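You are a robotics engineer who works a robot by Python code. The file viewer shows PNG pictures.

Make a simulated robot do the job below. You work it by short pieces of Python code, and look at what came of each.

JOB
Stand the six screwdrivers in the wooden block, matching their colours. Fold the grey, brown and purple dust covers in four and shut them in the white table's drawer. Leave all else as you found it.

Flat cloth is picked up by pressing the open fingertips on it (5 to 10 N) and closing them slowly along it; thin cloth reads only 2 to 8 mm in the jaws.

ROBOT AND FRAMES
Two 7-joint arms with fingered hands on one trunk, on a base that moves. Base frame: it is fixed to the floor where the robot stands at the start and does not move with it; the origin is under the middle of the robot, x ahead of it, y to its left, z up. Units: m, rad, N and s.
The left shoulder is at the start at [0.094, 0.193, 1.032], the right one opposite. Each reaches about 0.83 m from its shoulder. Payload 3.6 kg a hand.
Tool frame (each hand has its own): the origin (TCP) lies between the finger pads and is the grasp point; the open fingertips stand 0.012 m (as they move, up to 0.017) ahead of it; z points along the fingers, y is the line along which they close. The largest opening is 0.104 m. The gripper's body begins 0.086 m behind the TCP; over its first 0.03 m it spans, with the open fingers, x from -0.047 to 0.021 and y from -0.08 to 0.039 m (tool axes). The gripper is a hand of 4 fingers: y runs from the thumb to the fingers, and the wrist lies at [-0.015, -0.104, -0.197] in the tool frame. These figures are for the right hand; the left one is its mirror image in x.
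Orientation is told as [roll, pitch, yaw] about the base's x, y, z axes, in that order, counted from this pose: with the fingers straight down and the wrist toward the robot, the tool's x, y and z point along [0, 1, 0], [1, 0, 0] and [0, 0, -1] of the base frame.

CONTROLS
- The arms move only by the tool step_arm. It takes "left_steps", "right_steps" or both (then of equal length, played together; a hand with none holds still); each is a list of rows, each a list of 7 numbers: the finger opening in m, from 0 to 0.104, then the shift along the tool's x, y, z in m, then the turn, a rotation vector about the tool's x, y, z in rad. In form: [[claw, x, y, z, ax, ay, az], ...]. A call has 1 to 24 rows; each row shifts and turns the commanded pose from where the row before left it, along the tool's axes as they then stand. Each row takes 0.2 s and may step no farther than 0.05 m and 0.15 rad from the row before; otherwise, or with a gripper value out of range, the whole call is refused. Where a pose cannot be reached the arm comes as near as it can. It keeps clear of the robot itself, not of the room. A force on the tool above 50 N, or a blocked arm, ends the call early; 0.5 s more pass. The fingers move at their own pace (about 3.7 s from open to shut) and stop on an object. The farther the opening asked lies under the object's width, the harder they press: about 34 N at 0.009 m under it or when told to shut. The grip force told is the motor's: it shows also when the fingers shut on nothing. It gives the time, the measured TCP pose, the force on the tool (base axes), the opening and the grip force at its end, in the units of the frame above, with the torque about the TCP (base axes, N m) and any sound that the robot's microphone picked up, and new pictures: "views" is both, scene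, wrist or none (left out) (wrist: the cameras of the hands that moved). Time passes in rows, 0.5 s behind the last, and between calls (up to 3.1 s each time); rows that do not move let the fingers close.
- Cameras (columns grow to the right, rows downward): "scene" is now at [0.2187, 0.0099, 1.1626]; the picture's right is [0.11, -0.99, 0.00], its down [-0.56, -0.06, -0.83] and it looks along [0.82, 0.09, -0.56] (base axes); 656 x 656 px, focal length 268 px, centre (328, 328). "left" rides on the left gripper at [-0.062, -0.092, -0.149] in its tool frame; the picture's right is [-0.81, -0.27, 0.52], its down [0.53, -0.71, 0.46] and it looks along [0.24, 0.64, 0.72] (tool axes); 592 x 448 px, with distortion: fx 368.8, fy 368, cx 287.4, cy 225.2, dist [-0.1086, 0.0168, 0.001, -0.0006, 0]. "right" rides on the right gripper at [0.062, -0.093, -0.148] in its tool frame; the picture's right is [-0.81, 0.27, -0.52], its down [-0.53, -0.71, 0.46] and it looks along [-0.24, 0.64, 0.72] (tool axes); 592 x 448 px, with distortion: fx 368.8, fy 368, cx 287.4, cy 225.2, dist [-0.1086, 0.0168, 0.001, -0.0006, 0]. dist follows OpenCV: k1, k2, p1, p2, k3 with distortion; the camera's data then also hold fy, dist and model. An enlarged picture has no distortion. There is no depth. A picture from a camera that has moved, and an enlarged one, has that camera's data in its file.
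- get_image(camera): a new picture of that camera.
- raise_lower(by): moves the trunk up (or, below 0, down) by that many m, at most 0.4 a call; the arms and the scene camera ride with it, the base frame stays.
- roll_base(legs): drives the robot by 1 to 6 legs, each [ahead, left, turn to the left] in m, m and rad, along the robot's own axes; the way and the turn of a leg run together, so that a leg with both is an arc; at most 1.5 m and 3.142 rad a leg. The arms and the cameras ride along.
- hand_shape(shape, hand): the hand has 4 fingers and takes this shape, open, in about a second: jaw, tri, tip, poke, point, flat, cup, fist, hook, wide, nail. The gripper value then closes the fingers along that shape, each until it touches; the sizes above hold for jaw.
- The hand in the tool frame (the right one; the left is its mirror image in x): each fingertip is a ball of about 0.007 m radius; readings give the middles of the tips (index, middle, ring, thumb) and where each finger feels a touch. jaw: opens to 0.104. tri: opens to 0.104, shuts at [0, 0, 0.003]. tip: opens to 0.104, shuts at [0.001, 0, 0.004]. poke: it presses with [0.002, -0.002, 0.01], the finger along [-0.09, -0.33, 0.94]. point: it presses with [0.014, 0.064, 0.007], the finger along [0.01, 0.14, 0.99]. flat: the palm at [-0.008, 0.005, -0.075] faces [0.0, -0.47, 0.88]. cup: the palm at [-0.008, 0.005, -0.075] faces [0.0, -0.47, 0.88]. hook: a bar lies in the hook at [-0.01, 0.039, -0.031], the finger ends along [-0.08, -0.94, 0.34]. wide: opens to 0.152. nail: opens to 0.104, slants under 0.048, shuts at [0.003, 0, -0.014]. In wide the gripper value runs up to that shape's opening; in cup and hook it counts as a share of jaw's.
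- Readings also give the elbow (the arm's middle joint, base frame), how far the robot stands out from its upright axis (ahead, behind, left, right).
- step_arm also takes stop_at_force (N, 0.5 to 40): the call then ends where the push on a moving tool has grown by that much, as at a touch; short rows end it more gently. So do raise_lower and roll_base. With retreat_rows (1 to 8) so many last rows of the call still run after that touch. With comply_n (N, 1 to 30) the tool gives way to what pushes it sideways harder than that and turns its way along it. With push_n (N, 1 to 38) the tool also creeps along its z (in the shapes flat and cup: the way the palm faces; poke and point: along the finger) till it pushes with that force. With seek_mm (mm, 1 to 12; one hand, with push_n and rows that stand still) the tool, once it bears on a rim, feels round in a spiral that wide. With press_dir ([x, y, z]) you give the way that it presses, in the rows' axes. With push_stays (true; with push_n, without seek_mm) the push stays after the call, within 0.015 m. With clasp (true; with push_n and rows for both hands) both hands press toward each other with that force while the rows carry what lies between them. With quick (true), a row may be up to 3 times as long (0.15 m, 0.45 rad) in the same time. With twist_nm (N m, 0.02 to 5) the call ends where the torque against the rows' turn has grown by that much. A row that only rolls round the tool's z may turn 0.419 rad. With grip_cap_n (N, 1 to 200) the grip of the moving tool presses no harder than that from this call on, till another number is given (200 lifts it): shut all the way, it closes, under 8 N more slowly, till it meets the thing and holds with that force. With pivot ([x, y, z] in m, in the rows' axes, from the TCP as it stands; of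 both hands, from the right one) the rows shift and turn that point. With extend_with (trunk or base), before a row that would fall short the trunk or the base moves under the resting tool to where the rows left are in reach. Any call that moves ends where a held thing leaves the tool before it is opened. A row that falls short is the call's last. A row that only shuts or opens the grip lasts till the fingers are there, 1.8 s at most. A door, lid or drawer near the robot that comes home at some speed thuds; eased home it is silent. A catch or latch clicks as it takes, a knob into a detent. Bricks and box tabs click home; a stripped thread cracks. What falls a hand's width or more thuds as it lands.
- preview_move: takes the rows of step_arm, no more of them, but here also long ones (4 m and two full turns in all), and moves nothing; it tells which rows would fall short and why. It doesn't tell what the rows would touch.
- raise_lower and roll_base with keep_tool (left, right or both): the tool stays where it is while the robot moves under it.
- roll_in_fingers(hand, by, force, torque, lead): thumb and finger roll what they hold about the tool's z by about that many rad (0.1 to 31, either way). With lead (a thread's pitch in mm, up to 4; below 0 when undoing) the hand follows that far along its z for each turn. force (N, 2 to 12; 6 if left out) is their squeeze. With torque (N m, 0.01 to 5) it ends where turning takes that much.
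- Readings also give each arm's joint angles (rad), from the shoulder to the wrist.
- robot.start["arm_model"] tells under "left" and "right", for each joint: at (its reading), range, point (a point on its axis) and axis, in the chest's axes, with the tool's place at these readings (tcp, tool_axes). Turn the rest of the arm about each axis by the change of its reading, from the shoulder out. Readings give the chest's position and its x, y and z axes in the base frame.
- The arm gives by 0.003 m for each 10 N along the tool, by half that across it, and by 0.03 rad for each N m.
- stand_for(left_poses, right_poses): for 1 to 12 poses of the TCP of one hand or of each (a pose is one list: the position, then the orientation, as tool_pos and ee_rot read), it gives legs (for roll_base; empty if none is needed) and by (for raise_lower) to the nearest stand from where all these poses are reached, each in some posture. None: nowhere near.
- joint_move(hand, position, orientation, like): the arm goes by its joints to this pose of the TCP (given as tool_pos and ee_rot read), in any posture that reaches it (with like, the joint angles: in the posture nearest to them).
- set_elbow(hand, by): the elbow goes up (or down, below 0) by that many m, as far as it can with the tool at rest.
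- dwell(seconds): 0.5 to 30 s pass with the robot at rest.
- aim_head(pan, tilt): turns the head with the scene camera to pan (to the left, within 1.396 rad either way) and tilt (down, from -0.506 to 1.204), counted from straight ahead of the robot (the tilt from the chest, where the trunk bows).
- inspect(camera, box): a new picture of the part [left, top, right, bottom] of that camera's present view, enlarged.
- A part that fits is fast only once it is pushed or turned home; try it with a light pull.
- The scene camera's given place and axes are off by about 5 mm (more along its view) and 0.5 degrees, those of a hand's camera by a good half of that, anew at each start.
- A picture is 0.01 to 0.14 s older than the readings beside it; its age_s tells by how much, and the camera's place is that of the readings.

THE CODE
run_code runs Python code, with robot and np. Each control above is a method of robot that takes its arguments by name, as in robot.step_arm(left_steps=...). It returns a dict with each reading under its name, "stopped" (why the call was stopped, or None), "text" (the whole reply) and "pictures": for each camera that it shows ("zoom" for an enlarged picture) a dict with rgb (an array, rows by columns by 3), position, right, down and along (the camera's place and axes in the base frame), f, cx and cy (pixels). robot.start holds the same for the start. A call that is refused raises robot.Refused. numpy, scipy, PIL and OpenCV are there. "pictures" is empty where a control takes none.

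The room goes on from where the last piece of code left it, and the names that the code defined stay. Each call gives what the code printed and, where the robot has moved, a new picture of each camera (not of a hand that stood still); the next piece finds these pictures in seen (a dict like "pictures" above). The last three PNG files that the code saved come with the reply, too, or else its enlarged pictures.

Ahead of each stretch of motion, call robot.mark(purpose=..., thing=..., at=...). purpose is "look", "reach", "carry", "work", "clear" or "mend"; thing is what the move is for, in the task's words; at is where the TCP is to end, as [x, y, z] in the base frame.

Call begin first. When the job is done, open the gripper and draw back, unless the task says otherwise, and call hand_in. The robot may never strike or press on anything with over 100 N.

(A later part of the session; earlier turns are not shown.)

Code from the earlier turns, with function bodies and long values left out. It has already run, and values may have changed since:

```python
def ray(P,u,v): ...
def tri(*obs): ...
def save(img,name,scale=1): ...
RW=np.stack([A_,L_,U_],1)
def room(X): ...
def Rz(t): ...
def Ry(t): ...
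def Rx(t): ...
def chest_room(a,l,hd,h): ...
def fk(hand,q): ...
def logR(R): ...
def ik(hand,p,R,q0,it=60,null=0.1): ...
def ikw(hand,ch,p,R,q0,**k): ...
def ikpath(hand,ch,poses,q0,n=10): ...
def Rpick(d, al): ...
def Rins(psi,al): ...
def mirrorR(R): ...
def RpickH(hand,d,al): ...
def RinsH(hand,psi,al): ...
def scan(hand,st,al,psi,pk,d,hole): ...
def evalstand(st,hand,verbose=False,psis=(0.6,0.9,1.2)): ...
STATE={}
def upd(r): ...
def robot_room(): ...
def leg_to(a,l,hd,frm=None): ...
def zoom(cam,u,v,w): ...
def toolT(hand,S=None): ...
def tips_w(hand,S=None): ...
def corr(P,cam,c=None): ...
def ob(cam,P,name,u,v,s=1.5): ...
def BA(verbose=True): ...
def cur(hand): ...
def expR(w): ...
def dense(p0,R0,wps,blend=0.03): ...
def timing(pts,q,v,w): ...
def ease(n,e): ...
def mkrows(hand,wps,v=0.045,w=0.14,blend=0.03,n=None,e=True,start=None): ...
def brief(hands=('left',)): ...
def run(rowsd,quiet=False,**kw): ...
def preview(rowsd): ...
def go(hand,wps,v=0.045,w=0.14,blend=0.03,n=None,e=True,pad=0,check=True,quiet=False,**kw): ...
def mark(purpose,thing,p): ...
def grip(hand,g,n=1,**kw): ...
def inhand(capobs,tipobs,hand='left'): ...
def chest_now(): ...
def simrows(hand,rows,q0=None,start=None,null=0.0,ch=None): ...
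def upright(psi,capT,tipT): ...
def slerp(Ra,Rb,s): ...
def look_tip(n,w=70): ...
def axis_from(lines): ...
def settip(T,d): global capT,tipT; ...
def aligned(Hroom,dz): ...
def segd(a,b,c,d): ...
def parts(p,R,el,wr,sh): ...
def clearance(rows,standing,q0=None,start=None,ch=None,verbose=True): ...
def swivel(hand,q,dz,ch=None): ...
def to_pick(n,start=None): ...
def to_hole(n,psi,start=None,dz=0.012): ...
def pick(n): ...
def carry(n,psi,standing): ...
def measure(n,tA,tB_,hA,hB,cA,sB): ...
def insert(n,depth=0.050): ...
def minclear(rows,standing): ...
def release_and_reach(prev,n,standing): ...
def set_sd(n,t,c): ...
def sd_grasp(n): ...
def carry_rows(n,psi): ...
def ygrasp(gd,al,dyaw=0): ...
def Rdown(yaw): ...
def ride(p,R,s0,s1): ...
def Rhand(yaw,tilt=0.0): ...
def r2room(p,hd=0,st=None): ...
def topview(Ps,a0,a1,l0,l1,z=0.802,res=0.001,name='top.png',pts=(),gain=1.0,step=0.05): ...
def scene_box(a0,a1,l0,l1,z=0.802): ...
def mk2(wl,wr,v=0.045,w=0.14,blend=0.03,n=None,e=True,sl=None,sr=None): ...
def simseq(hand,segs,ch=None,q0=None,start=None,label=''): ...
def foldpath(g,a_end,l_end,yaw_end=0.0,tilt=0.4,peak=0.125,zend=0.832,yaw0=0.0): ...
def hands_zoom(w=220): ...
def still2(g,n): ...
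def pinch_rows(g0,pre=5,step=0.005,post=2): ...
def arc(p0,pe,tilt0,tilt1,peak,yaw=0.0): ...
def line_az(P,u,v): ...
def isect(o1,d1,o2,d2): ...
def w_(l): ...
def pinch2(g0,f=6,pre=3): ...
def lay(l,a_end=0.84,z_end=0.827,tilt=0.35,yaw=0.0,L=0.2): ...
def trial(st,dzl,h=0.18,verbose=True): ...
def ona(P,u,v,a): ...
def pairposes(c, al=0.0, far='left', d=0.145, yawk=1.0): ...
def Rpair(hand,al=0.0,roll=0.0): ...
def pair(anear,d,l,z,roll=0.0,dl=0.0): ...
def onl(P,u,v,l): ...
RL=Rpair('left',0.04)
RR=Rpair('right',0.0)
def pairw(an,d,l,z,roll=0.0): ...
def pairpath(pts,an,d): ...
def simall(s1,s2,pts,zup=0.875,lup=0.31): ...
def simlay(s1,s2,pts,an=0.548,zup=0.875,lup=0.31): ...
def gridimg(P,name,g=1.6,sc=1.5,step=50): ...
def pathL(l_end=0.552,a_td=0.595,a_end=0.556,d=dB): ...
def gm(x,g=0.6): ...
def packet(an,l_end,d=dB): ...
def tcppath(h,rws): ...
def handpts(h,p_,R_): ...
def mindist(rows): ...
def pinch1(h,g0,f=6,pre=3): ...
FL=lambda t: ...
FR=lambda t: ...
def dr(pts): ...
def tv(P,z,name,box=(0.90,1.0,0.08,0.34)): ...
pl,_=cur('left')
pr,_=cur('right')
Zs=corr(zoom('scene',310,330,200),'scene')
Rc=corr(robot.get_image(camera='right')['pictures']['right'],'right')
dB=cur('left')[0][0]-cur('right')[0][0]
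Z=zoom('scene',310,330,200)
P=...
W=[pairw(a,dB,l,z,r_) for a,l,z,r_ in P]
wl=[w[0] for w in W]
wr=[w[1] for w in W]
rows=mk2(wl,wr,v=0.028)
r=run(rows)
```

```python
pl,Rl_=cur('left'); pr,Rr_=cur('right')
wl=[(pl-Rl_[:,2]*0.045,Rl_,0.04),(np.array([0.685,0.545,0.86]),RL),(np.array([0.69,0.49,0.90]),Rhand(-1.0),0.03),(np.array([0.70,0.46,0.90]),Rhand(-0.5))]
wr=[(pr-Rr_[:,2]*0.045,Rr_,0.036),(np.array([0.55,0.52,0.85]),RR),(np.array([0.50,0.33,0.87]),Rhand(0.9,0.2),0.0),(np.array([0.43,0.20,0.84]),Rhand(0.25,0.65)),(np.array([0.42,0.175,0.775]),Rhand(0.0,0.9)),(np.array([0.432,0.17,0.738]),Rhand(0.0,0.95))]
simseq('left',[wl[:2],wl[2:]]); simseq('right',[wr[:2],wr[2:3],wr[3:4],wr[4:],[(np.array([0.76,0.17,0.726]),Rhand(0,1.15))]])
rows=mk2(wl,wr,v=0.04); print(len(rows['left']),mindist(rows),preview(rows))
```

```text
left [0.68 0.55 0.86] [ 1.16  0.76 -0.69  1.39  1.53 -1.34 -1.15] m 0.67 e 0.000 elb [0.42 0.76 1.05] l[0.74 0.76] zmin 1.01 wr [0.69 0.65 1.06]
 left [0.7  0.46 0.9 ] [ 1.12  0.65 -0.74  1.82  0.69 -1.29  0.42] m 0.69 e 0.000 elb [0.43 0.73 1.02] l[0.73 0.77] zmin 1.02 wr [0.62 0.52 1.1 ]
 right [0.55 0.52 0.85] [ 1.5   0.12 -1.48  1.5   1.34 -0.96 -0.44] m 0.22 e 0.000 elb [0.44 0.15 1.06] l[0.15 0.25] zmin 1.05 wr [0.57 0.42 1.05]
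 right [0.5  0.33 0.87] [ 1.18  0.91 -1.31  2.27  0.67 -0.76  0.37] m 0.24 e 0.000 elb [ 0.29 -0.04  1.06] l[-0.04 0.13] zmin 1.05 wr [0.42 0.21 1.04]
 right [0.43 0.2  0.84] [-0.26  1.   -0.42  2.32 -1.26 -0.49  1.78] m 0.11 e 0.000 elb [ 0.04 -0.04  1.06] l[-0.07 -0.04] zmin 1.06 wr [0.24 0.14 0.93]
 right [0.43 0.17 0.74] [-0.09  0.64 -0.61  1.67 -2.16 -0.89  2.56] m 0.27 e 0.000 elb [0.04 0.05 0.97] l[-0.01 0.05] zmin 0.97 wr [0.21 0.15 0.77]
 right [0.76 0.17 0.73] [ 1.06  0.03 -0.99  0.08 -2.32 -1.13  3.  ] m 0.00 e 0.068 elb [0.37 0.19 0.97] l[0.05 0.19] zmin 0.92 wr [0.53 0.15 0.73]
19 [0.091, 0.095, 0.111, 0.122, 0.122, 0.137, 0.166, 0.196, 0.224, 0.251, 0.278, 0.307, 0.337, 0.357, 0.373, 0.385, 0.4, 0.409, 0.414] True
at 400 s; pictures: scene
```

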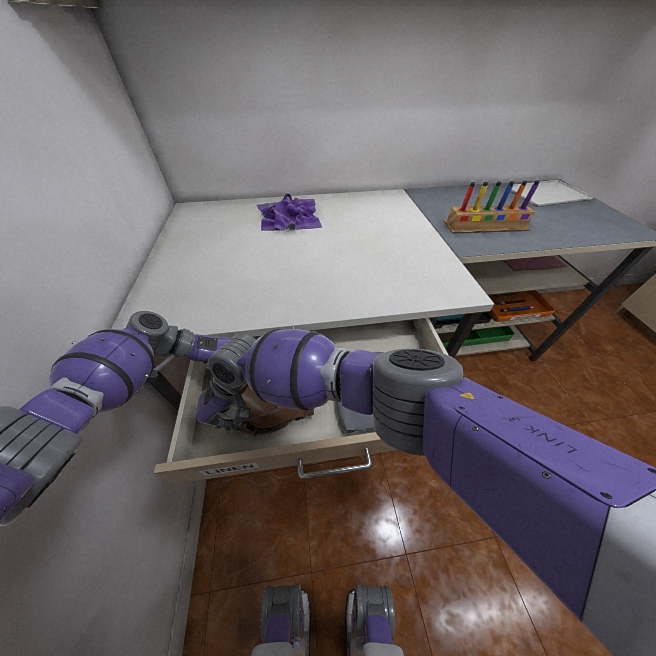

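```python
for y,t0,t1,lp in [(1.57,0.6,0.85,0.22),(1.3,0.6,0.9,0.21),(1.0,0.6,0.9,0.20),(1.57,0.5,0.8,0.22)]:
    print('--',y,t0,t1)
    G=lambda t:Ry(-t)@Rhand(y)
    wr=[(pr-Rr_[:,2]*0.045,Rr_,0.036),(np.array([0.55,0.52,0.85]),RR),(np.array([0.49,0.34,0.86]),Ry(-0.2)@Rhand((y+1.57)/2),0.0),(np.array([0.42,lp+0.02,0.83]),G(t0-0.1)),(np.array([0.405,lp,0.775]),G(t0)),(np.array([0.418,lp,0.728]),G(t0))]
    simseq('right',[wr[:4],wr[4:],[(np.array([0.6,lp,0.725]),G(t1))],[(np.array([0.75,lp,0.723]),G(t1))],[(np.array([0.70,lp,0.76]),G(t1)),(np.array([0.67,0.19,0.89]),Rhand(0.5))]])
```

```text
-- 1.57 0.6 0.85
 right [0.42 0.24 0.83] [ 1.14  1.28 -1.56  2.4   0.6  -0.46 -0.49] m 0.11 e 0.000 elb [ 0.2  -0.1   1.12] l[-0.10 0.26] zmin 1.05 wr [0.34 0.14 1.01]
 right [0.42 0.22 0.73] [ 0.81  1.16 -1.45  2.07  0.13 -0.19 -0.32] m 0.19 e 0.000 elb [ 0.19 -0.08  1.07] l[-0.09 -0.08] zmin 1.07 wr [0.32 0.12 0.9 ]
 right [0.6  0.22 0.72] [ 1.11  0.86 -1.51  1.6   0.19  0.01 -0.37] m 0.49 e 0.000 elb [ 0.28 -0.03  1.04] l[-0.07 -0.03] zmin 1.04 wr [0.46 0.12 0.87]
 right [0.75 0.22 0.72] [ 1.47  0.43 -1.9   0.86  0.29  0.36 -0.09] m 0.67 e 0.000 elb [0.4  0.06 1.05] l[-0.02 0.06] zmin 1.04 wr [0.61 0.12 0.86]
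 right [0.67 0.19 0.89] [ 1.95  0.81 -1.91  1.69  1.23 -0.6   0.43] m 0.63 e 0.000 elb [ 0.37 -0.04  1.19] l[-0.04 0.03] zmin 1.07 wr [0.59 0.13 1.09]
-- 1.3 0.6 0.9
 right [0.42 0.23 0.83] [ 0.89  1.33 -1.39  2.41  0.14 -0.38  0.05] m 0.10 e 0.000 elb [ 0.18 -0.1   1.12] l[-0.10 0.26] zmin 1.05 wr [0.31 0.13 1.  ]
 right [0.42 0.21 0.73] [ 0.41  1.14 -1.06  2.04 -0.53 -0.11  0.4 ] m 0.21 e 0.000 elb [ 0.14 -0.07  1.06] l[-0.09 -0.07] zmin 1.06 wr [0.3  0.11 0.88]
 right [0.6  0.21 0.72] [ 0.64  0.76 -0.9   1.55 -0.61  0.16  0.29] m 0.52 e 0.000 elb [ 0.21 -0.    0.98] l[-0.06 -0.00] zmin 0.98 wr [0.44 0.11 0.84]
 right [0.75 0.21 0.72] [ 1.06  0.41 -1.    0.84 -0.61  0.43  0.32] m 0.81 e 0.000 elb [0.34 0.07 0.98] l[0.00 0.07] zmin 0.98 wr [0.59 0.11 0.84]
 right [0.67 0.19 0.89] [ 2.42  0.5  -2.57  1.7   1.05 -0.11  1.05] m 0.00 e 0.061 elb [0.41 0.03 1.3 ] l[-0.03 0.05] zmin 0.99 wr [0.59 0.15 1.11]
-- 1.0 0.6 0.9
 right [0.42 0.22 0.83] [ 0.56  1.34 -1.16  2.41 -0.43 -0.42  0.71] m 0.09 e 0.000 elb [ 0.15 -0.09  1.11] l[-0.09 0.26] zmin 1.05 wr [0.29 0.12 0.98]
 right [0.42 0.2  0.73] [ 0.16  1.07 -0.84  2.01 -1.45 -0.19  1.44] m 0.22 e 0.000 elb [ 0.1  -0.05  1.04] l[-0.09 -0.05] zmin 1.04 wr [0.27 0.1  0.87]
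 right [0.6  0.2  0.72] [ 0.78  0.82 -1.21  1.5  -2.12 -0.37  2.17] m 0.56 e 0.000 elb [ 0.23 -0.02  0.99] l[-0.05 -0.02] zmin 0.99 wr [0.42 0.1  0.81]
 right [0.75 0.2  0.72] [ 1.23  0.46 -1.59  0.81 -2.32 -0.51  2.73] m 0.27 e 0.000 elb [0.36 0.06 1.01] l[-0.01 0.06] zmin 0.99 wr [0.57 0.1  0.81]
 right [0.67 0.19 0.89] [ 1.    0.45 -0.42  1.69 -2.38  1.38  2.99] m 0.01 e 0.000 elb [0.33 0.05 0.98] l[-0.00 0.05] zmin 0.96 wr [0.59 0.13 1.09]
-- 1.57 0.5 0.8
 right [0.42 0.24 0.83] [ 1.23  1.25 -1.58  2.38  0.84 -0.52 -0.6 ] m 0.14 e 0.000 elb [ 0.22 -0.09  1.12] l[-0.09 0.26] zmin 1.05 wr [0.36 0.14 1.02]
 right [0.42 0.22 0.73] [ 0.97  1.15 -1.58  2.07  0.47 -0.23 -0.53] m 0.20 e 0.000 elb [ 0.21 -0.08  1.08] l[-0.09 -0.08] zmin 1.08 wr [0.34 0.12 0.91]
 right [0.6  0.22 0.72] [ 1.21  0.86 -1.62  1.6   0.52  0.01 -0.61] m 0.49 e 0.000 elb [ 0.29 -0.03  1.05] l[-0.07 -0.03] zmin 1.05 wr [0.47 0.12 0.87]
 right [0.75 0.22 0.72] [ 1.59  0.38 -2.18  0.84  0.62  0.41 -0.18] m 0.39 e 0.000 elb [0.42 0.07 1.08] l[-0.02 0.07] zmin 1.06 wr [0.62 0.12 0.87]
 right [0.67 0.19 0.89] [ 1.79  0.84 -1.67  1.69  1.18 -0.72  0.35] m 0.46 e 0.000 elb [ 0.36 -0.04  1.16] l[-0.04 0.04] zmin 1.09 wr [0.59 0.13 1.09]
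at 400 s; pictures: none, as the robot has not moved
```

```python
G=lambda t:Ry(-t)@Rhand(1.57); lp=0.22
wr=[(pr-Rr_[:,2]*0.045,Rr_,0.036),(np.array([0.55,0.52,0.85]),RR),(np.array([0.49,0.34,0.86]),G(0.2),0.0),(np.array([0.41,lp+0.02,0.835]),G(0.45)),(np.array([0.402,lp,0.775]),G(0.55)),(np.array([0.412,lp,0.728]),G(0.55))]
rows=mk2(wl,wr,v=0.036); print(len(rows['left'])); assert preview(rows)
mark('clear','brown dust cover',[0.55,0.52,0.85])
run({'left':[[0.04,0,0,0,0,0,0]],'right':[[0.036,0,0,0,0,0,0]]},quiet=True)
mark('reach','drawer',[0.412,lp,0.728])
r=run(rows)
S,Z=scene_box(0.45,0.78,0.25,0.66,z=0.70)
topview([S,Z],0.42,0.80,0.05,0.68,z=0.71,res=0.0006,name='top.png',gain=1.8)
save(gm(Z['rgb']),'z1.png',1.4)
```

```text
17
left p [0.7013 0.4599 0.9002] rpy [-0.005  0.    -0.495] F [0.1 0.3 0.3] w 0.0277 gf 0.1 q [1.108, 0.641, -0.714, 1.817, 0.689, -1.299, 0.405] elb [0.43 0.73 1.02]
right p [0.4115 0.2195 0.7265] rpy [-0.551  0.     1.566] F [0.2 0.4 0.2] w 0.0 gf 3.2 q [0.84, 1.166, -1.484, 2.079, 0.265, -0.208, -0.412] elb [ 0.19 -0.08  1.07]
at 405 s; pictures: scene, right, left, top.png, z1.png
```

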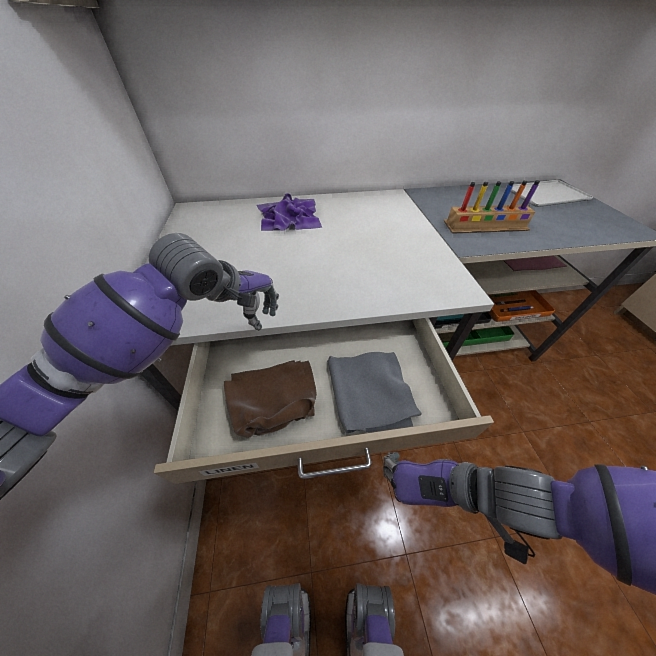

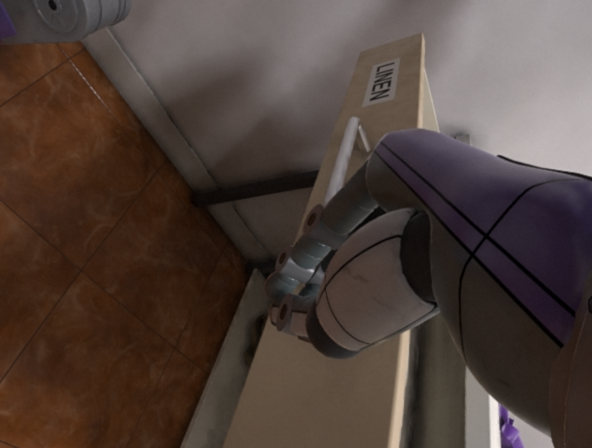

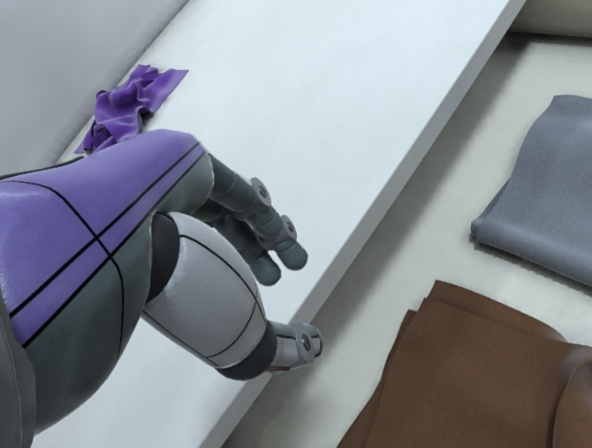

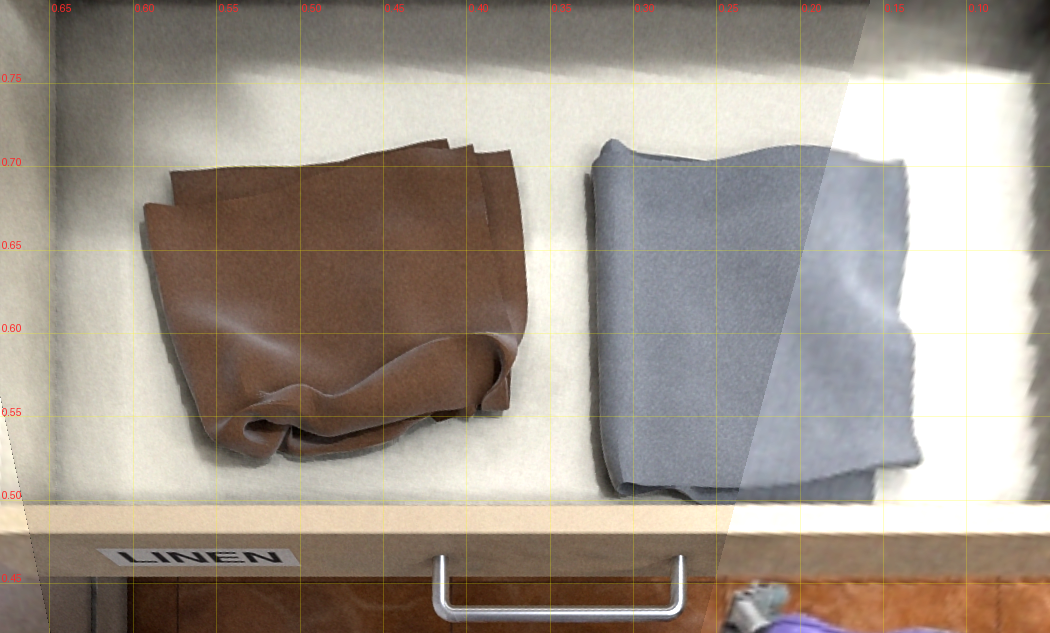

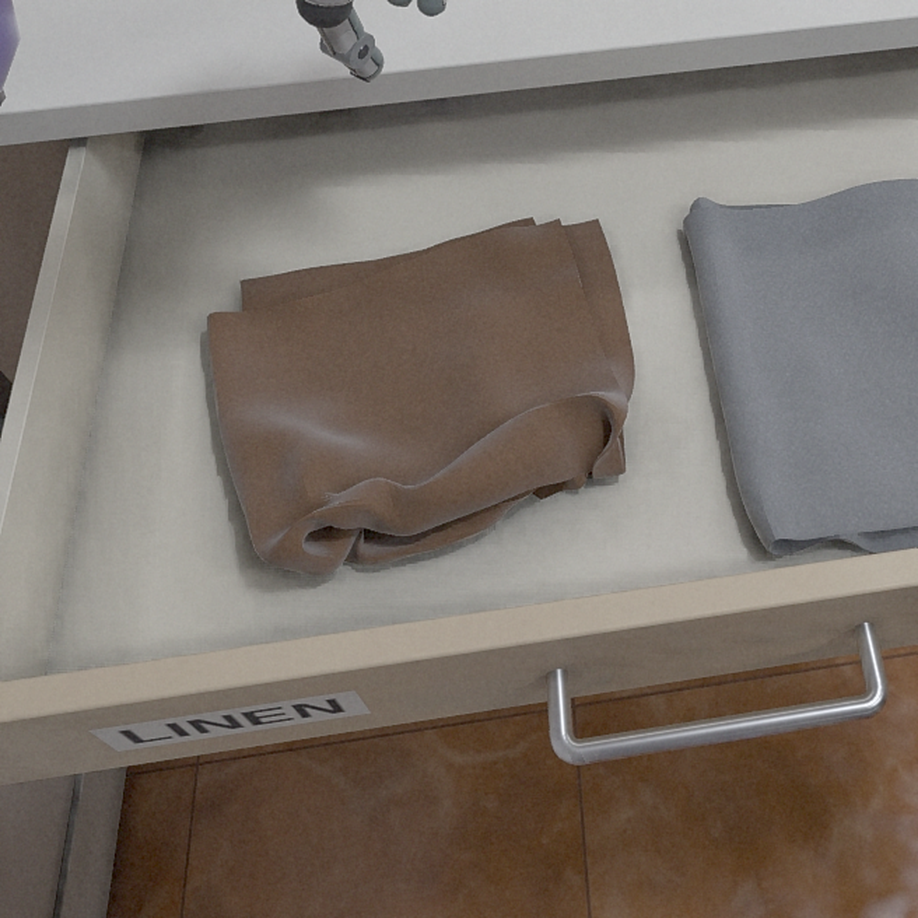

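```python
Zs=corr(zoom('scene',285,405,80),'scene'); Lz=corr(zoom('left',500,360,184),'left')
gridimg(Zs,'z1.png',2.2,1.3); gridimg(Lz,'z2.png',2.2,1.5)
```

```text
at 405 s; pictures: z1.png, z2.png
```

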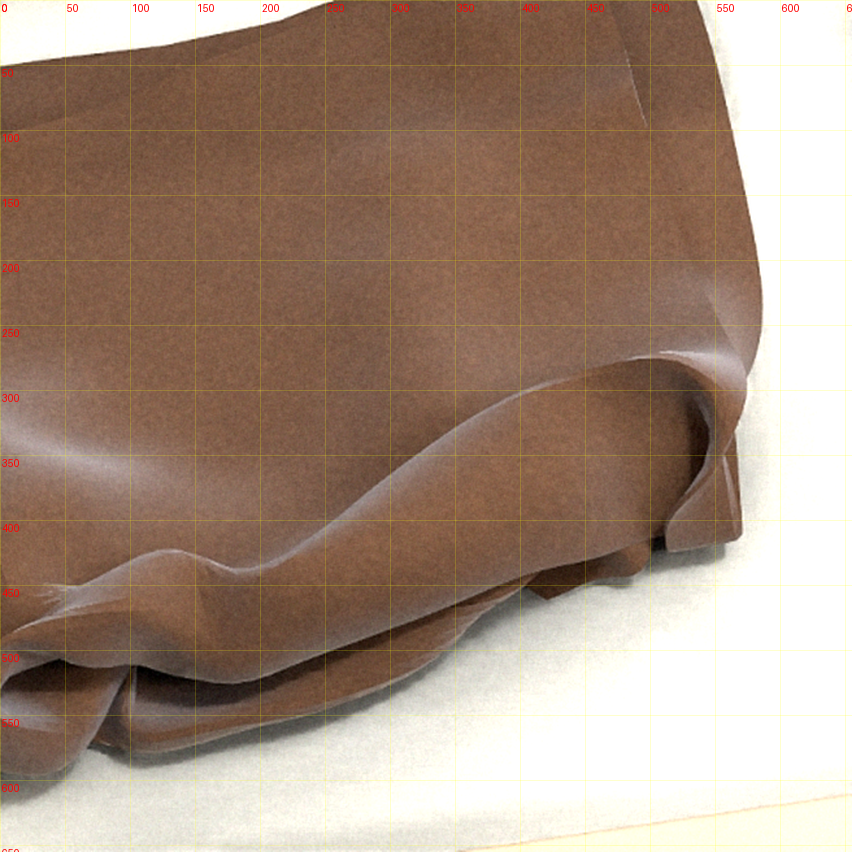

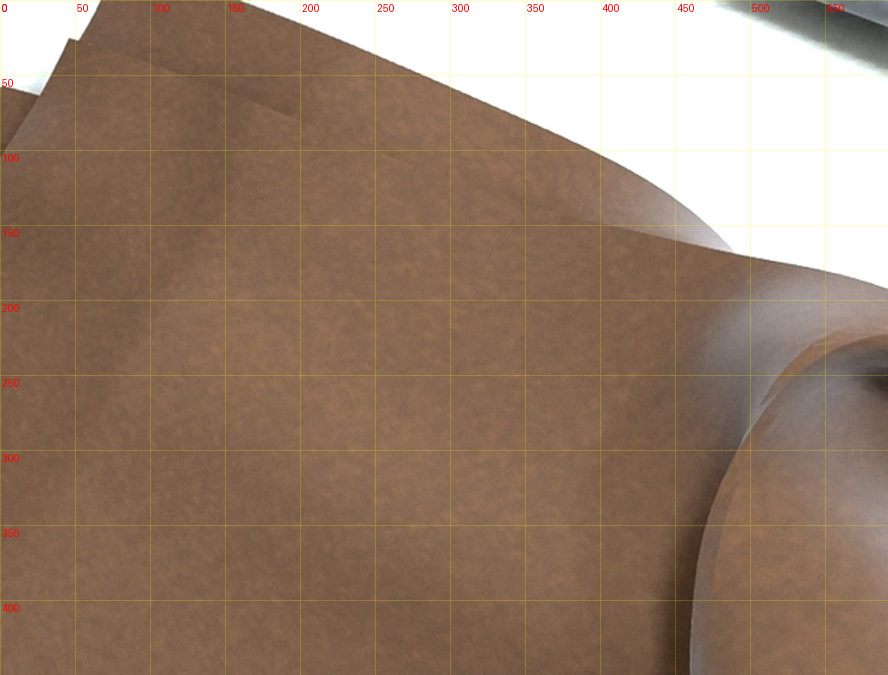

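```python
cs=np.array([(300,368),(350,322),(400,297),(450,282),(500,274),(530,277),(550,292)]); cl=np.array([(460,445),(462,400),(470,350),(490,300),(510,265),(540,235)])
def densify(c,n=20): return np.vstack([np.linspace(c[i],c[i+1],n,endpoint=False) for i in range(len(c)-1)])
for p_ in cl:
    best=min(((tri((Lz,*p_),(Zs,*q_))) for q_ in densify(cs)),key=lambda t:t[1][0]); print(p_,room(best[0]).round(3),best[1])
```

```text
[460 445] [0.582 0.436 0.726] [0.0001, 0.0001]
[462 400] [0.585 0.427 0.727] [0.0, 0.0]
[470 350] [0.588 0.417 0.728] [0.0002, 0.0002]
[490 300] [0.59  0.405 0.73 ] [0.0001, 0.0001]
[510 265] [0.59  0.395 0.73 ] [0.0002, 0.0002]
[540 235] [0.588 0.386 0.731] [0.0, 0.0]
at 405 s; pictures: none, as the robot has not moved
```

```python
mark('work','drawer',[0.747,lp,0.721])
r=go('right',[(np.array([0.44,lp,0.726]),G(0.56),0.0),(np.array([0.62,lp,0.722]),G(0.8)),(np.array([0.728,lp,0.721]),G(0.82))],v=0.03)
print(r.get('right_touch'), r.get('sound'))
if not r['stopped']:
    r=go('right',[(np.array([0.762,lp,0.721]),G(0.82))],n=5,e=False,stop_at_force=10,check=False)
    print(r['text'][:900])
```

```text
right p [0.7189 0.2246 0.719 ] rpy [-0.82   0.     1.585] F [-18.    4.6  -4.5] w 0.0 gf 2.4 q [1.503, 0.506, -1.976, 1.03, 0.469, 0.302, -0.239] elb [0.39 0.04 1.06]
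[None, None, [-0.0306, -0.0031, 0.0045], None] None
  stopped: stopped in row 5 (right hand): the force on the tool changed by as much as was asked; the commanded pose now lies on the row's line, as far along as the tool got {'heard': 'thud', 'stopped in row 5 (right hand)': "the force on the tool changed by as much as was asked; the commanded pose now lies on the row's line, as far along as the tool got"}
right p [0.7506 0.2241 0.7203] rpy [-0.831  0.002  1.581] F [-7.6  0.7  2.3] w 0.0 gf 2.8 q [1.518, 0.393, -2.033, 0.82, 0.452, 0.401, -0.14] elb [0.41 0.07 1.06]
time_s: 410.4
left_tool_pos: [0.8202, 0.1741, 0.9001]
left_ee_rot: [-0.005, -0.002, -0.869]
left_wrist_force: [0.1, 0.1, -0.1]
left_moment: [-0.04, 0.02, 0.0]
left_grip_width: 0.0277
left_grip_force: 0.0
left_shape: tri
left_fingertips: [[-0.0091, 0.0222, 0.0035], [0.0089, 0.0222, 0.004], [0.0254, -0.0065, -0.0555], [0.0001, -0.0223, 0.003]]
left_joint angles: [1.108, 0.641, -0.714, 1.815, 0.691, -1.297, 0.401]
left_elbow: [0.662, 0.523, 1.021]
right_tool_pos: [0.7807, -0.0641, 0.7203]
right_ee_rot: [-0.831, 0.002, 1.209]
right_wrist_force: [-6.8, 3.4, 2.3]
right_moment: [-0.15, -0.16, -0.1]
right_grip_width: 0.0
right_grip_force: 2.8
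right_shape: jaw
right_fingertips: [[0.0062, 0.0043, 0.0041], [-0.0108, 0.002, 0.0044], [-0.0266, -0.0007, -0.0027], [-0.0002, -0.0056, 0.0025]]
right_touch: [-, -, [-0.0303, -0.0043, 0.0046], -]
right_joint angles: [1.518, 0.393, -2.033, 0.82, 0.452, 0.401
at 410 s; pictures: scene, right
```

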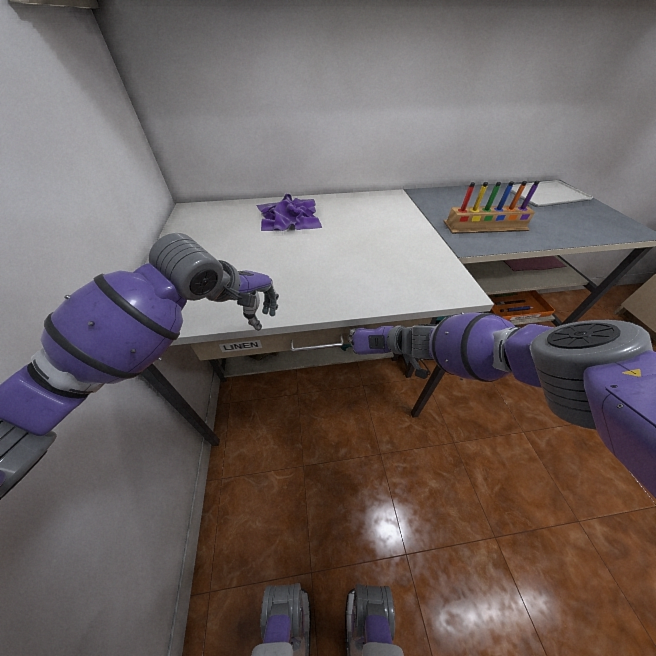

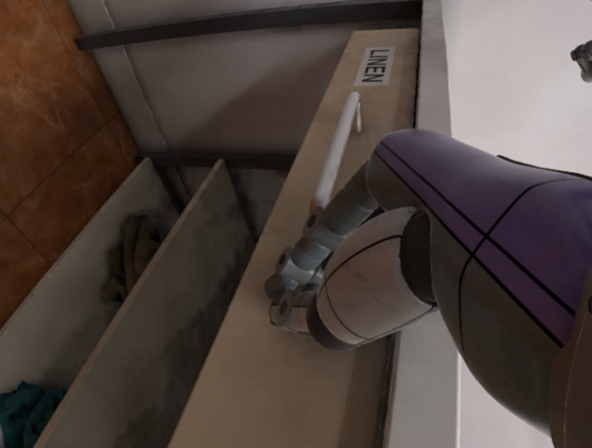

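```python
S=corr(robot.get_image(camera='scene')['pictures']['scene'],'scene'); Rc=corr(robot.get_image(camera='right')['pictures']['right'],'right')
for nm,uv in {'upper shelf':(218,160),'lower shelf':(148,156),'leg foot':(78,44)}.items():
    o,dv=ray(Rc,*uv); o=room(o); dv=RW.T@dv; print(nm,(o+dv*(0.82-o[1])/dv[1]).round(3))
S,Z=scene_box(1.2,1.53,0.22,0.56)
topview([Z],1.18,1.56,0.20,0.58,z=0.805,res=0.0004,name='top.png',gain=1.3)
save(gm(Z['rgb'],0.7),'z1.png',1.4)
```

```text
upper shelf [1.107 0.82  0.293]
lower shelf [1.098 0.82  0.074]
leg foot [0.778 0.82  0.027]
at 410 s; pictures: top.png, z1.png
```

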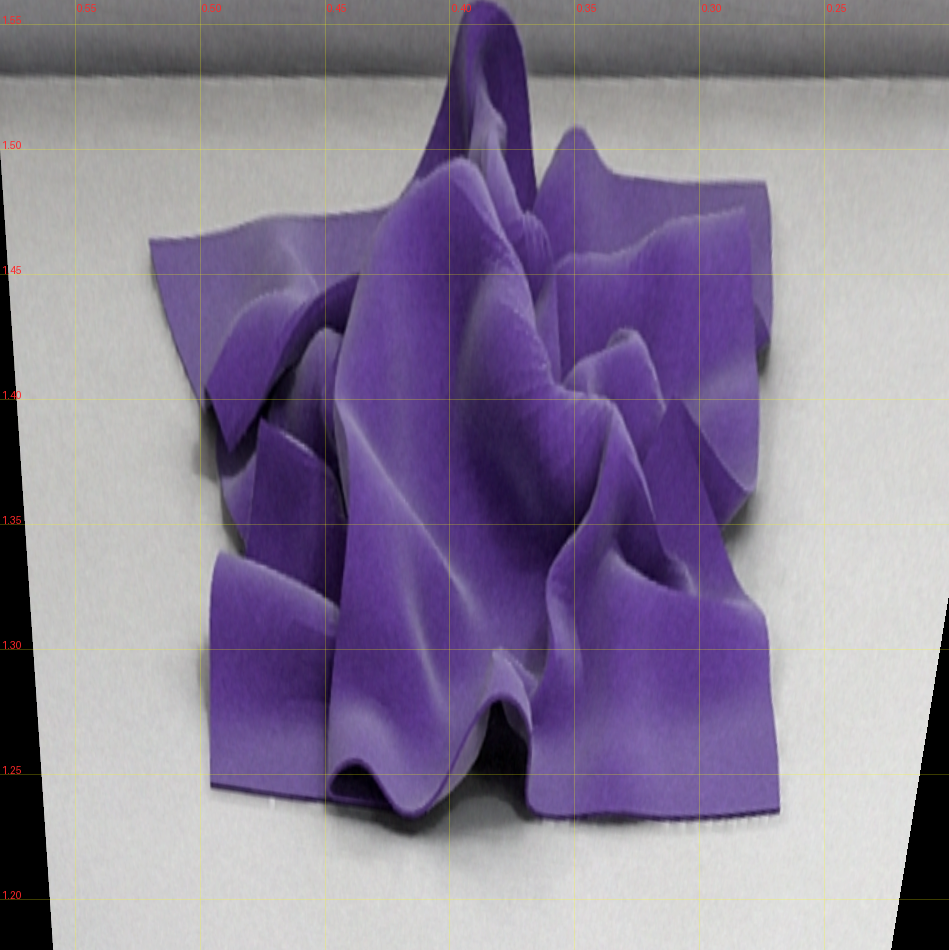

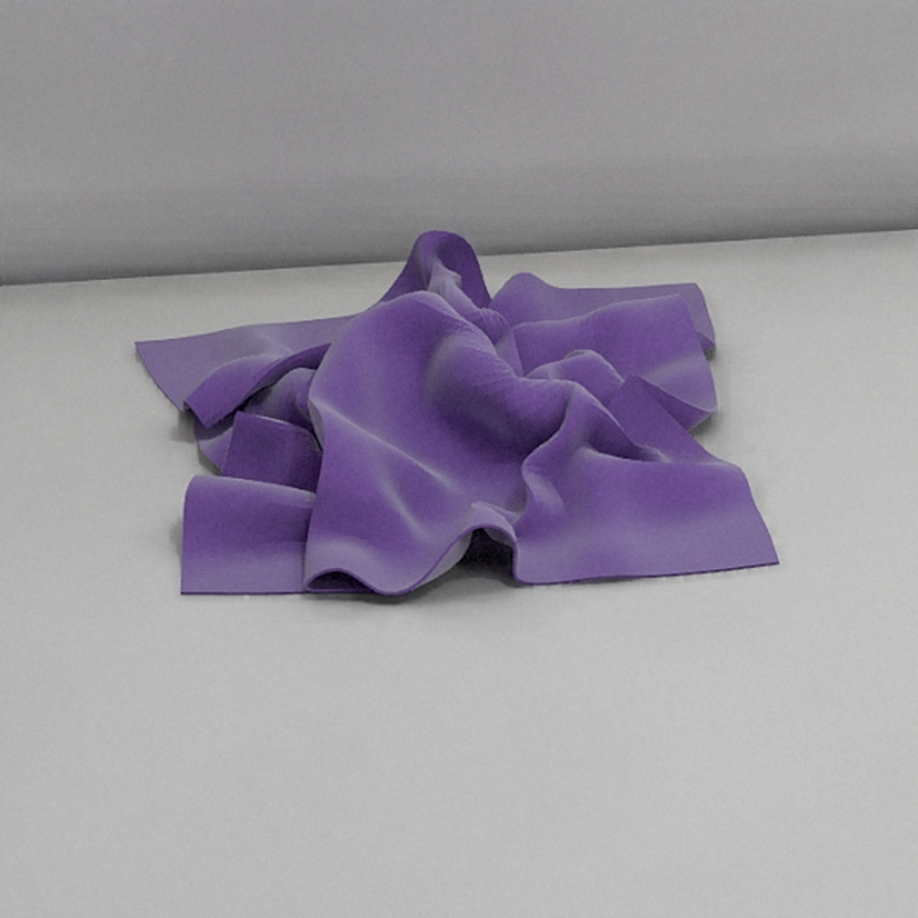

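```python
s0=robot_room(); s1=(0.565,0.38,0.0)
PL=np.array([1.272,0.474,0.8135]); PR=np.array([1.263,0.293,0.8135]); RPl=Rhand(-0.3); RPr=Rhand(0.3)
tl=ride(np.array([1.17,0.49,0.89]),RPl,s1,s0); tr=ride(np.array([1.165,0.275,0.89]),RPr,s1,s0)
p_,R_=cur('right')
wr=[(p_+[-0.035,0,0.01],G(0.78),0.0),(np.array([0.685,0.21,0.82]),G(0.45)),(np.array([0.69,0.205,0.875]),Ry(-0.2)@Rhand(1.0),0.03),tr]
wl=[tl+(0.03,)]
ql,_=simseq('left',[wl]); qr,_=simseq('right',[wr[:2],wr[2:]])
ch=chest_room(*s1,0.18)
simseq('left',[[(PL,RPl)]],ch=ch,q0=ql,start=ride(*tl,s0,s1)); simseq('right',[[(PR,RPr)]],ch=ch,q0=qr,start=ride(*tr,s0,s1))
rows=mk2(wl,wr); print(len(rows['left']),mindist(rows),preview(rows))
```

```text
left [0.75 0.42 0.89] [ 1.22  0.47 -0.76  1.55  0.61 -1.26  0.39] m 0.72 e 0.000 elb [0.46 0.68 1.02] l[0.68 0.70] zmin 1.02 wr [0.66 0.48 1.09]
 right [0.68 0.21 0.82] [ 2.12  0.47 -2.57  1.37  0.46  0.37  0.45] m 0.00 e 0.012 elb [0.43 0.04 1.22] l[0.03 0.05] zmin 1.07 wr [0.62 0.11 1.01]
 right [0.71 0.21 0.89] [ 2.33  0.38 -2.54  1.58  0.98 -0.38  1.46] m 0.00 e 0.026 elb [0.44 0.06 1.28] l[0.03 0.06] zmin 1.23 wr [0.61 0.18 1.09]
 left [1.27 0.47 0.81] [ 1.44  0.13 -0.8   0.64  0.69 -0.83  0.03] m 0.53 e 0.000 elb [0.9  0.59 1.06] l[0.59 0.67] zmin 1.03 wr [1.18 0.52 1.01]
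 right [1.26 0.29 0.81] [ 1.89  0.15 -2.34  0.74  1.87 -0.36  0.38] m 0.00 e 0.003 elb [0.93 0.16 1.16] l[0.12 0.16] zmin 1.16 wr [1.17 0.25 1.01]
16 [0.226, 0.217, 0.213, 0.209, 0.205, 0.201, 0.197, 0.195, 0.193, 0.191, 0.189, 0.189, 0.187, 0.169, 0.157, 0.151] True
at 410 s; pictures: scene
```

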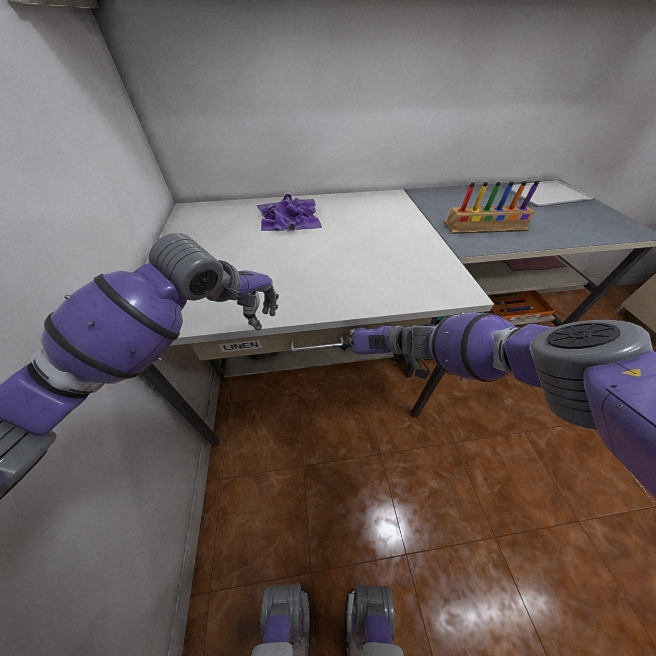

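```python
def fkw(hand,q,ch=None):
    ch=chest_now() if ch is None else ch; p_,R_,pts,_=fk(hand,q); return ch[1]@p_+ch[0],ch[1]@R_,pts@ch[1].T+ch[0]
q0=np.array(STATE['right_joint angles']); ch0=chest_now()
qT,e,m,pts=ikw('right',ch0,tr[0],tr[1],np.array([1.3,0.5,-1.0,1.55,0.75,-1.2,0.3]),null=0.0); print(qT.round(2),e,m,pts[3].round(2))
pm=np.array([0.675,0.215,0.775]); qM,e,m,pts=ikw('right',ch0,pm,G(0.55),np.array([1.4,0.6,-1.6,1.3,0.55,0.0,-0.3]),null=0.0); print(qM.round(2),e,pts[3].round(2))
for f in np.linspace(0,1,9):
    q=q0+(qT-q0)*f; p_,R_,pts=fkw('right',q); print(round(f,2),p_.round(3),R_[:,2].round(2),pts[3].round(2))
print(cur('right')[0],fkw('right',q0)[0])
```

```text
[ 1.29  0.54 -0.92  1.58  0.67 -1.21  0.5 ] 2.1847515614726747e-16 0.8016487835330826 [0.37 0.03 1.04]
[ 1.95  0.52 -2.48  1.38  0.71  0.28  0.02] 2.607076058175213e-16 [0.42 0.03 1.18]
0.0 [0.75  0.223 0.719] [ 0.74  0.01 -0.67] [0.41 0.07 1.06]
0.12 [0.758 0.232 0.727] [ 0.68 -0.08 -0.73] [0.41 0.07 1.06]
0.25 [0.763 0.239 0.738] [ 0.6  -0.14 -0.79] [0.4  0.06 1.06]
0.38 [0.764 0.243 0.754] [ 0.5  -0.17 -0.85] [0.4  0.06 1.05]
0.5 [0.762 0.244 0.775] [ 0.39 -0.17 -0.91] [0.39 0.06 1.05]
0.62 [0.756 0.242 0.799] [ 0.28 -0.15 -0.95] [0.39 0.05 1.05]
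0.75 [0.746 0.236 0.827] [ 0.18 -0.11 -0.98] [0.38 0.04 1.05]
0.88 [0.732 0.226 0.858] [ 0.08 -0.06 -0.99] [0.37 0.04 1.05]
1.0 [0.714 0.212 0.89 ] [-0. -0. -1.] [0.37 0.03 1.04]
[0.7506 0.2241 0.7203] [0.7501 0.2234 0.7194]
at 410 s; pictures: none, as the robot has not moved
```

```python
def jpath(hand,qa,qb,off,n=12,ch=None,prof=None):
    ch=chest_now() if ch is None else ch; out=[]
    for f in np.linspace(0,1,n+1)[1:]:
        q=qa+(qb-qa)*f; p0_,_,_=fkw(hand,q,ch); tgt=p0_+np.array(off)*(prof(f) if prof else np.sin(np.pi*f)**0.6)
        for it in range(6):
            p_,R_,pts=fkw(hand,q,ch); J=np.array([(fkw(hand,q+1e-4*np.eye(7)[i],ch)[0]-p_)/1e-4 for i in (0,1,3)]).T
            q[[0,1,3]]+=np.linalg.lstsq(J,tgt-p_,rcond=None)[0]
        p_,R_,pts=fkw(hand,q,ch); out.append((p_,R_))
    return out
jp=jpath('right',q0,qT,[-0.07,-0.01,0.015])
for p_,R_ in jp: print(p_.round(3),R_[:,2].round(2))
wr=[(p_,R_,0.0 if i<6 else 0.03) for i,(p_,R_) in enumerate(jp)]; wr[-1]=tr+(0.03,)
qr,_=simseq('right',[wr]); simseq('right',[[(PR,RPr)]],ch=ch,q0=qr,start=ride(*tr,s0,s1))
rows=mk2(wl,wr,blend=0.01); print(len(rows['left']),mindist(rows),preview(rows))
```

```text
[0.725 0.225 0.73 ] [ 0.68  0.   -0.74]
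[0.714 0.228 0.74 ] [ 0.62 -0.02 -0.78]
[0.706 0.231 0.75 ] [ 0.57 -0.04 -0.82]
[0.7   0.233 0.762] [ 0.51 -0.06 -0.86]
[0.695 0.234 0.775] [ 0.45 -0.08 -0.89]
[0.692 0.234 0.79 ] [ 0.39 -0.09 -0.92]
[0.689 0.233 0.806] [ 0.33 -0.09 -0.94]
[0.688 0.231 0.822] [ 0.27 -0.09 -0.96]
[0.689 0.228 0.84 ] [ 0.21 -0.08 -0.97]
[0.691 0.223 0.857] [ 0.15 -0.07 -0.99]
[0.695 0.217 0.875] [ 0.08 -0.05 -1.  ]
[0.714 0.212 0.89 ] [-0. -0. -1.]
 right [0.71 0.21 0.89] [ 1.41  0.61 -1.11  1.58  0.75 -1.12  0.61] m 0.56 e 0.000 elb [0.38 0.02 1.07] l[-0.00 0.06] zmin 1.05 wr [0.61 0.18 1.09]
 right [1.26 0.29 0.81] [ 1.5   0.22 -1.13  0.74  0.88 -0.78  0.22] m 0.62 e 0.000 elb [0.9  0.15 1.07] l[0.06 0.15] zmin 1.06 wr [1.17 0.25 1.01]
13 [0.227, 0.221, 0.213, 0.203, 0.193, 0.185, 0.18, 0.18, 0.181, 0.182, 0.165, 0.155, 0.151] True
at 410 s; pictures: scene
```

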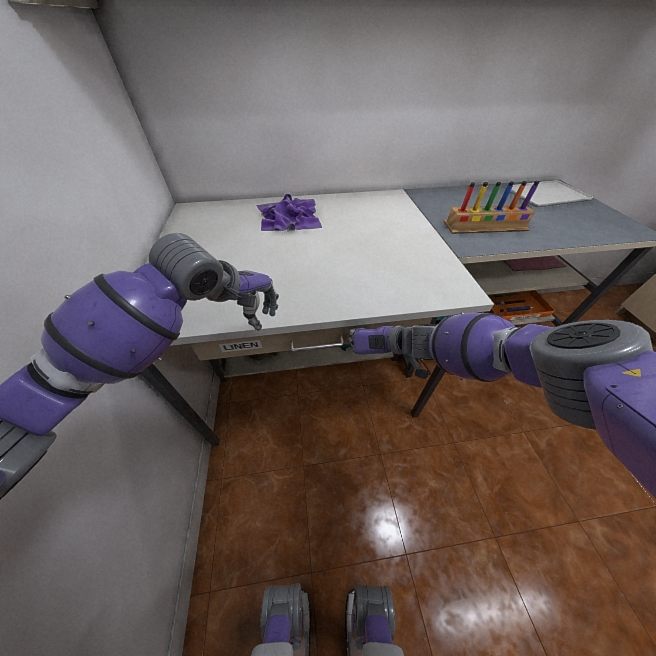

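```python
mark('clear','drawer',tr[0])
r=run(rows)
if not r['stopped']:
    mark('reach','purple dust cover',PL)
    r=upd(robot.roll_base(legs=[leg_to(*s1)])); print(r['stopped'],robot_room()); brief(('left','right'))
    Lc=corr(robot.get_image(camera='left')['pictures']['left'],'left'); Rc=corr(robot.get_image(camera='right')['pictures']['right'],'right')
    S,Z=scene_box(1.2,1.53,0.22,0.56)
    topview([Z],1.18,1.40,0.22,0.54,z=0.804,res=0.0004,name='top.png',gain=1.3,pts=[PL,PR],step=0.02)
```

```text
left p [0.7494 0.4241 0.8895] rpy [ 0.     0.002 -0.447] F [-0.1  0.2 -0.1] w 0.0277 gf 0.1 q [1.215, 0.469, -0.761, 1.559, 0.611, -1.262, 0.387] elb [0.46 0.68 1.02]
right p [0.7156 0.2111 0.8894] rpy [0.002 0.009 0.157] F [-0.1  0.5  0.4] w 0.0308 gf 0.2 q [1.456, 0.614, -1.164, 1.567, 0.782, -1.1, 0.625] elb [0.38 0.01 1.08]
None [0.5754 0.384  0.004 ]
left p [1.1803 0.4914 0.8901] rpy [-0.     0.002 -0.3  ] F [-0.1  0.2  0. ] w 0.0277 gf 0.1 q [1.215, 0.469, -0.761, 1.557, 0.611, -1.264, 0.387] elb [0.85 0.7  1.02]
right p [1.1777 0.276  0.89  ] rpy [0.002 0.009 0.304] F [-0.6  0.5  0.4] w 0.0308 gf 0.1 q [1.456, 0.614, -1.164, 1.567, 0.782, -1.1, 0.625] elb [0.88 0.03 1.08]
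at 417 s; pictures: scene, right, left, top.png
```

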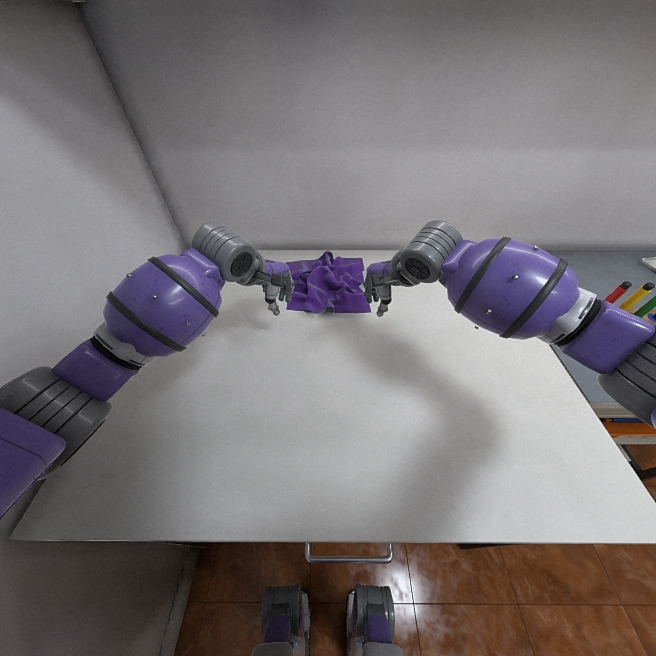

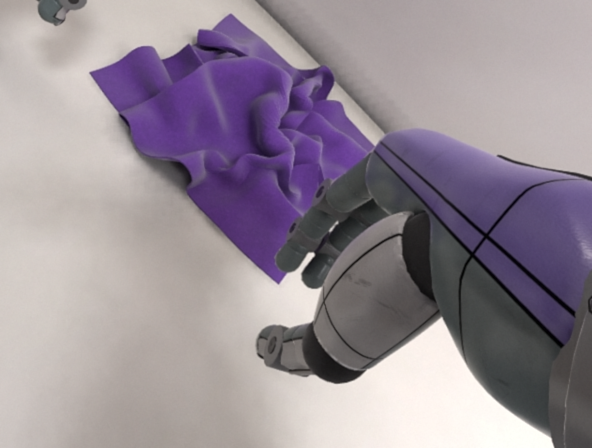

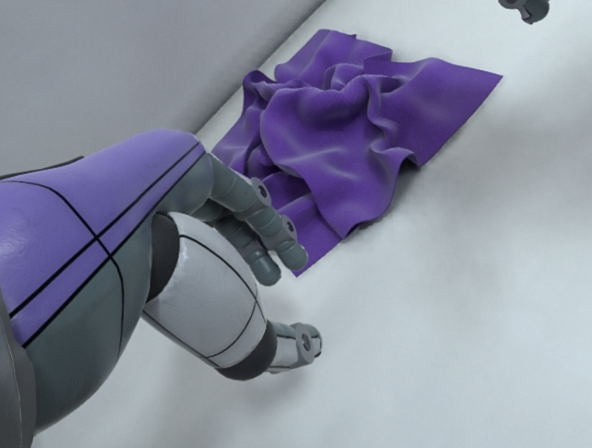

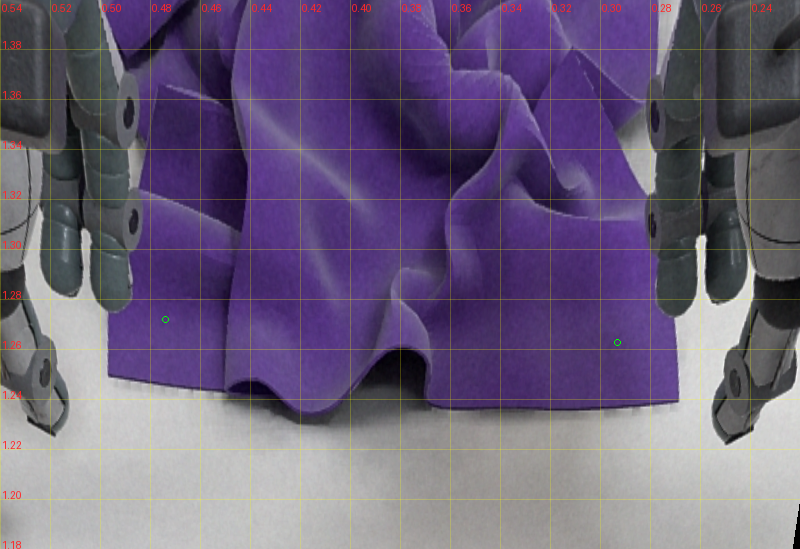

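```python
for o in ([(Lc,296,277),(Rc,89,72)],[(Lc,503,76),(Rc,279,283)]):
    X,e=tri(*o); print(room(X).round(4),e)
PL=np.array([1.2755,0.476,0.8138]); PR=np.array([1.2665,0.293,0.8142])
wl=[(PL+[-0.01,0,0.045],RPl,0.03),(PL+[0,0,0.02],RPl),(PL,RPl)]
wr=[(PR+[-0.01,0,0.045],RPr,0.03),(PR+[0,0,0.02],RPr),(PR,RPr)]
rows=mk2(wl,wr,v=0.03); assert preview(rows); r=run(rows)
if not r['stopped']:
    mark('work','purple dust cover',PL)
    pinch2(0.03,f=6,pre=3)
    pl,_=cur('left'); pr,_=cur('right')
    wl=[(pl+[-0.003,0.003,0.025],RPl,0.0),(np.array([1.235,0.52,0.90]),RPl)]
    wr=[(pr+[-0.003,-0.003,0.025],RPr,0.0),(np.array([1.235,0.245,0.90]),RPr)]
    rows=mk2(wl,wr,v=0.028); r=run(rows)
Z=zoom('scene',328,290,170); save(gm(Z['rgb'],0.7),'z1.png',1.3)
```

```text
[1.2484 0.4962 0.8072] [0.0, 0.0]
[1.2399 0.2705 0.8053] [0.0003, 0.0003]
left p [1.2765 0.4762 0.8136] rpy [-0.     0.002 -0.3  ] F [-0.1  0.2  0.3] w 0.0277 gf 0.1 q [1.405, 0.147, -0.777, 0.707, 0.661, -0.857, 0.058] elb [0.91 0.6  1.05]
right p [1.2677 0.2927 0.8135] rpy [0.    0.003 0.304] F [-0.1  0.8  0.7] w 0.0308 gf 0.2 q [1.485, 0.258, -1.154, 0.81, 0.871, -0.791, 0.267] elb [0.91 0.14 1.07]
left p [1.2771 0.4757 0.8129] rpy [ 0.    -0.002 -0.3  ] F [-0.6  0.8  4.9] w 0.0 gf 34.3 q [1.408, 0.14, -0.775, 0.691, 0.663, -0.846, 0.051] elb [0.91 0.6  1.05]
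right p [1.2678 0.2934 0.8132] rpy [ 0.    -0.002  0.302] F [-0.2  0.3  5.5] w 0.0 gf 34.2 q [1.484, 0.255, -1.152, 0.806, 0.869, -0.785, 0.265] elb [0.91 0.14 1.07]
None None 422.1
left p [1.2339 0.5205 0.8969] rpy [ 0.     0.002 -0.298] F [ 0.2 -0.3 -0.1] w 0.0 gf 34.3 q [1.319, 0.41, -0.712, 1.281, 0.679, -1.185, 0.202] elb [0.88 0.68 1.04]
right p [1.2347 0.2447 0.8968] rpy [0.    0.002 0.302] F [-0.2  1.2  0.1] w 0.0 gf 34.0 q [1.499, 0.539, -1.089, 1.285, 0.881, -1.031, 0.382] elb [0.89 0.05 1.09]
at 424 s; pictures: scene, right, left, z1.png
```

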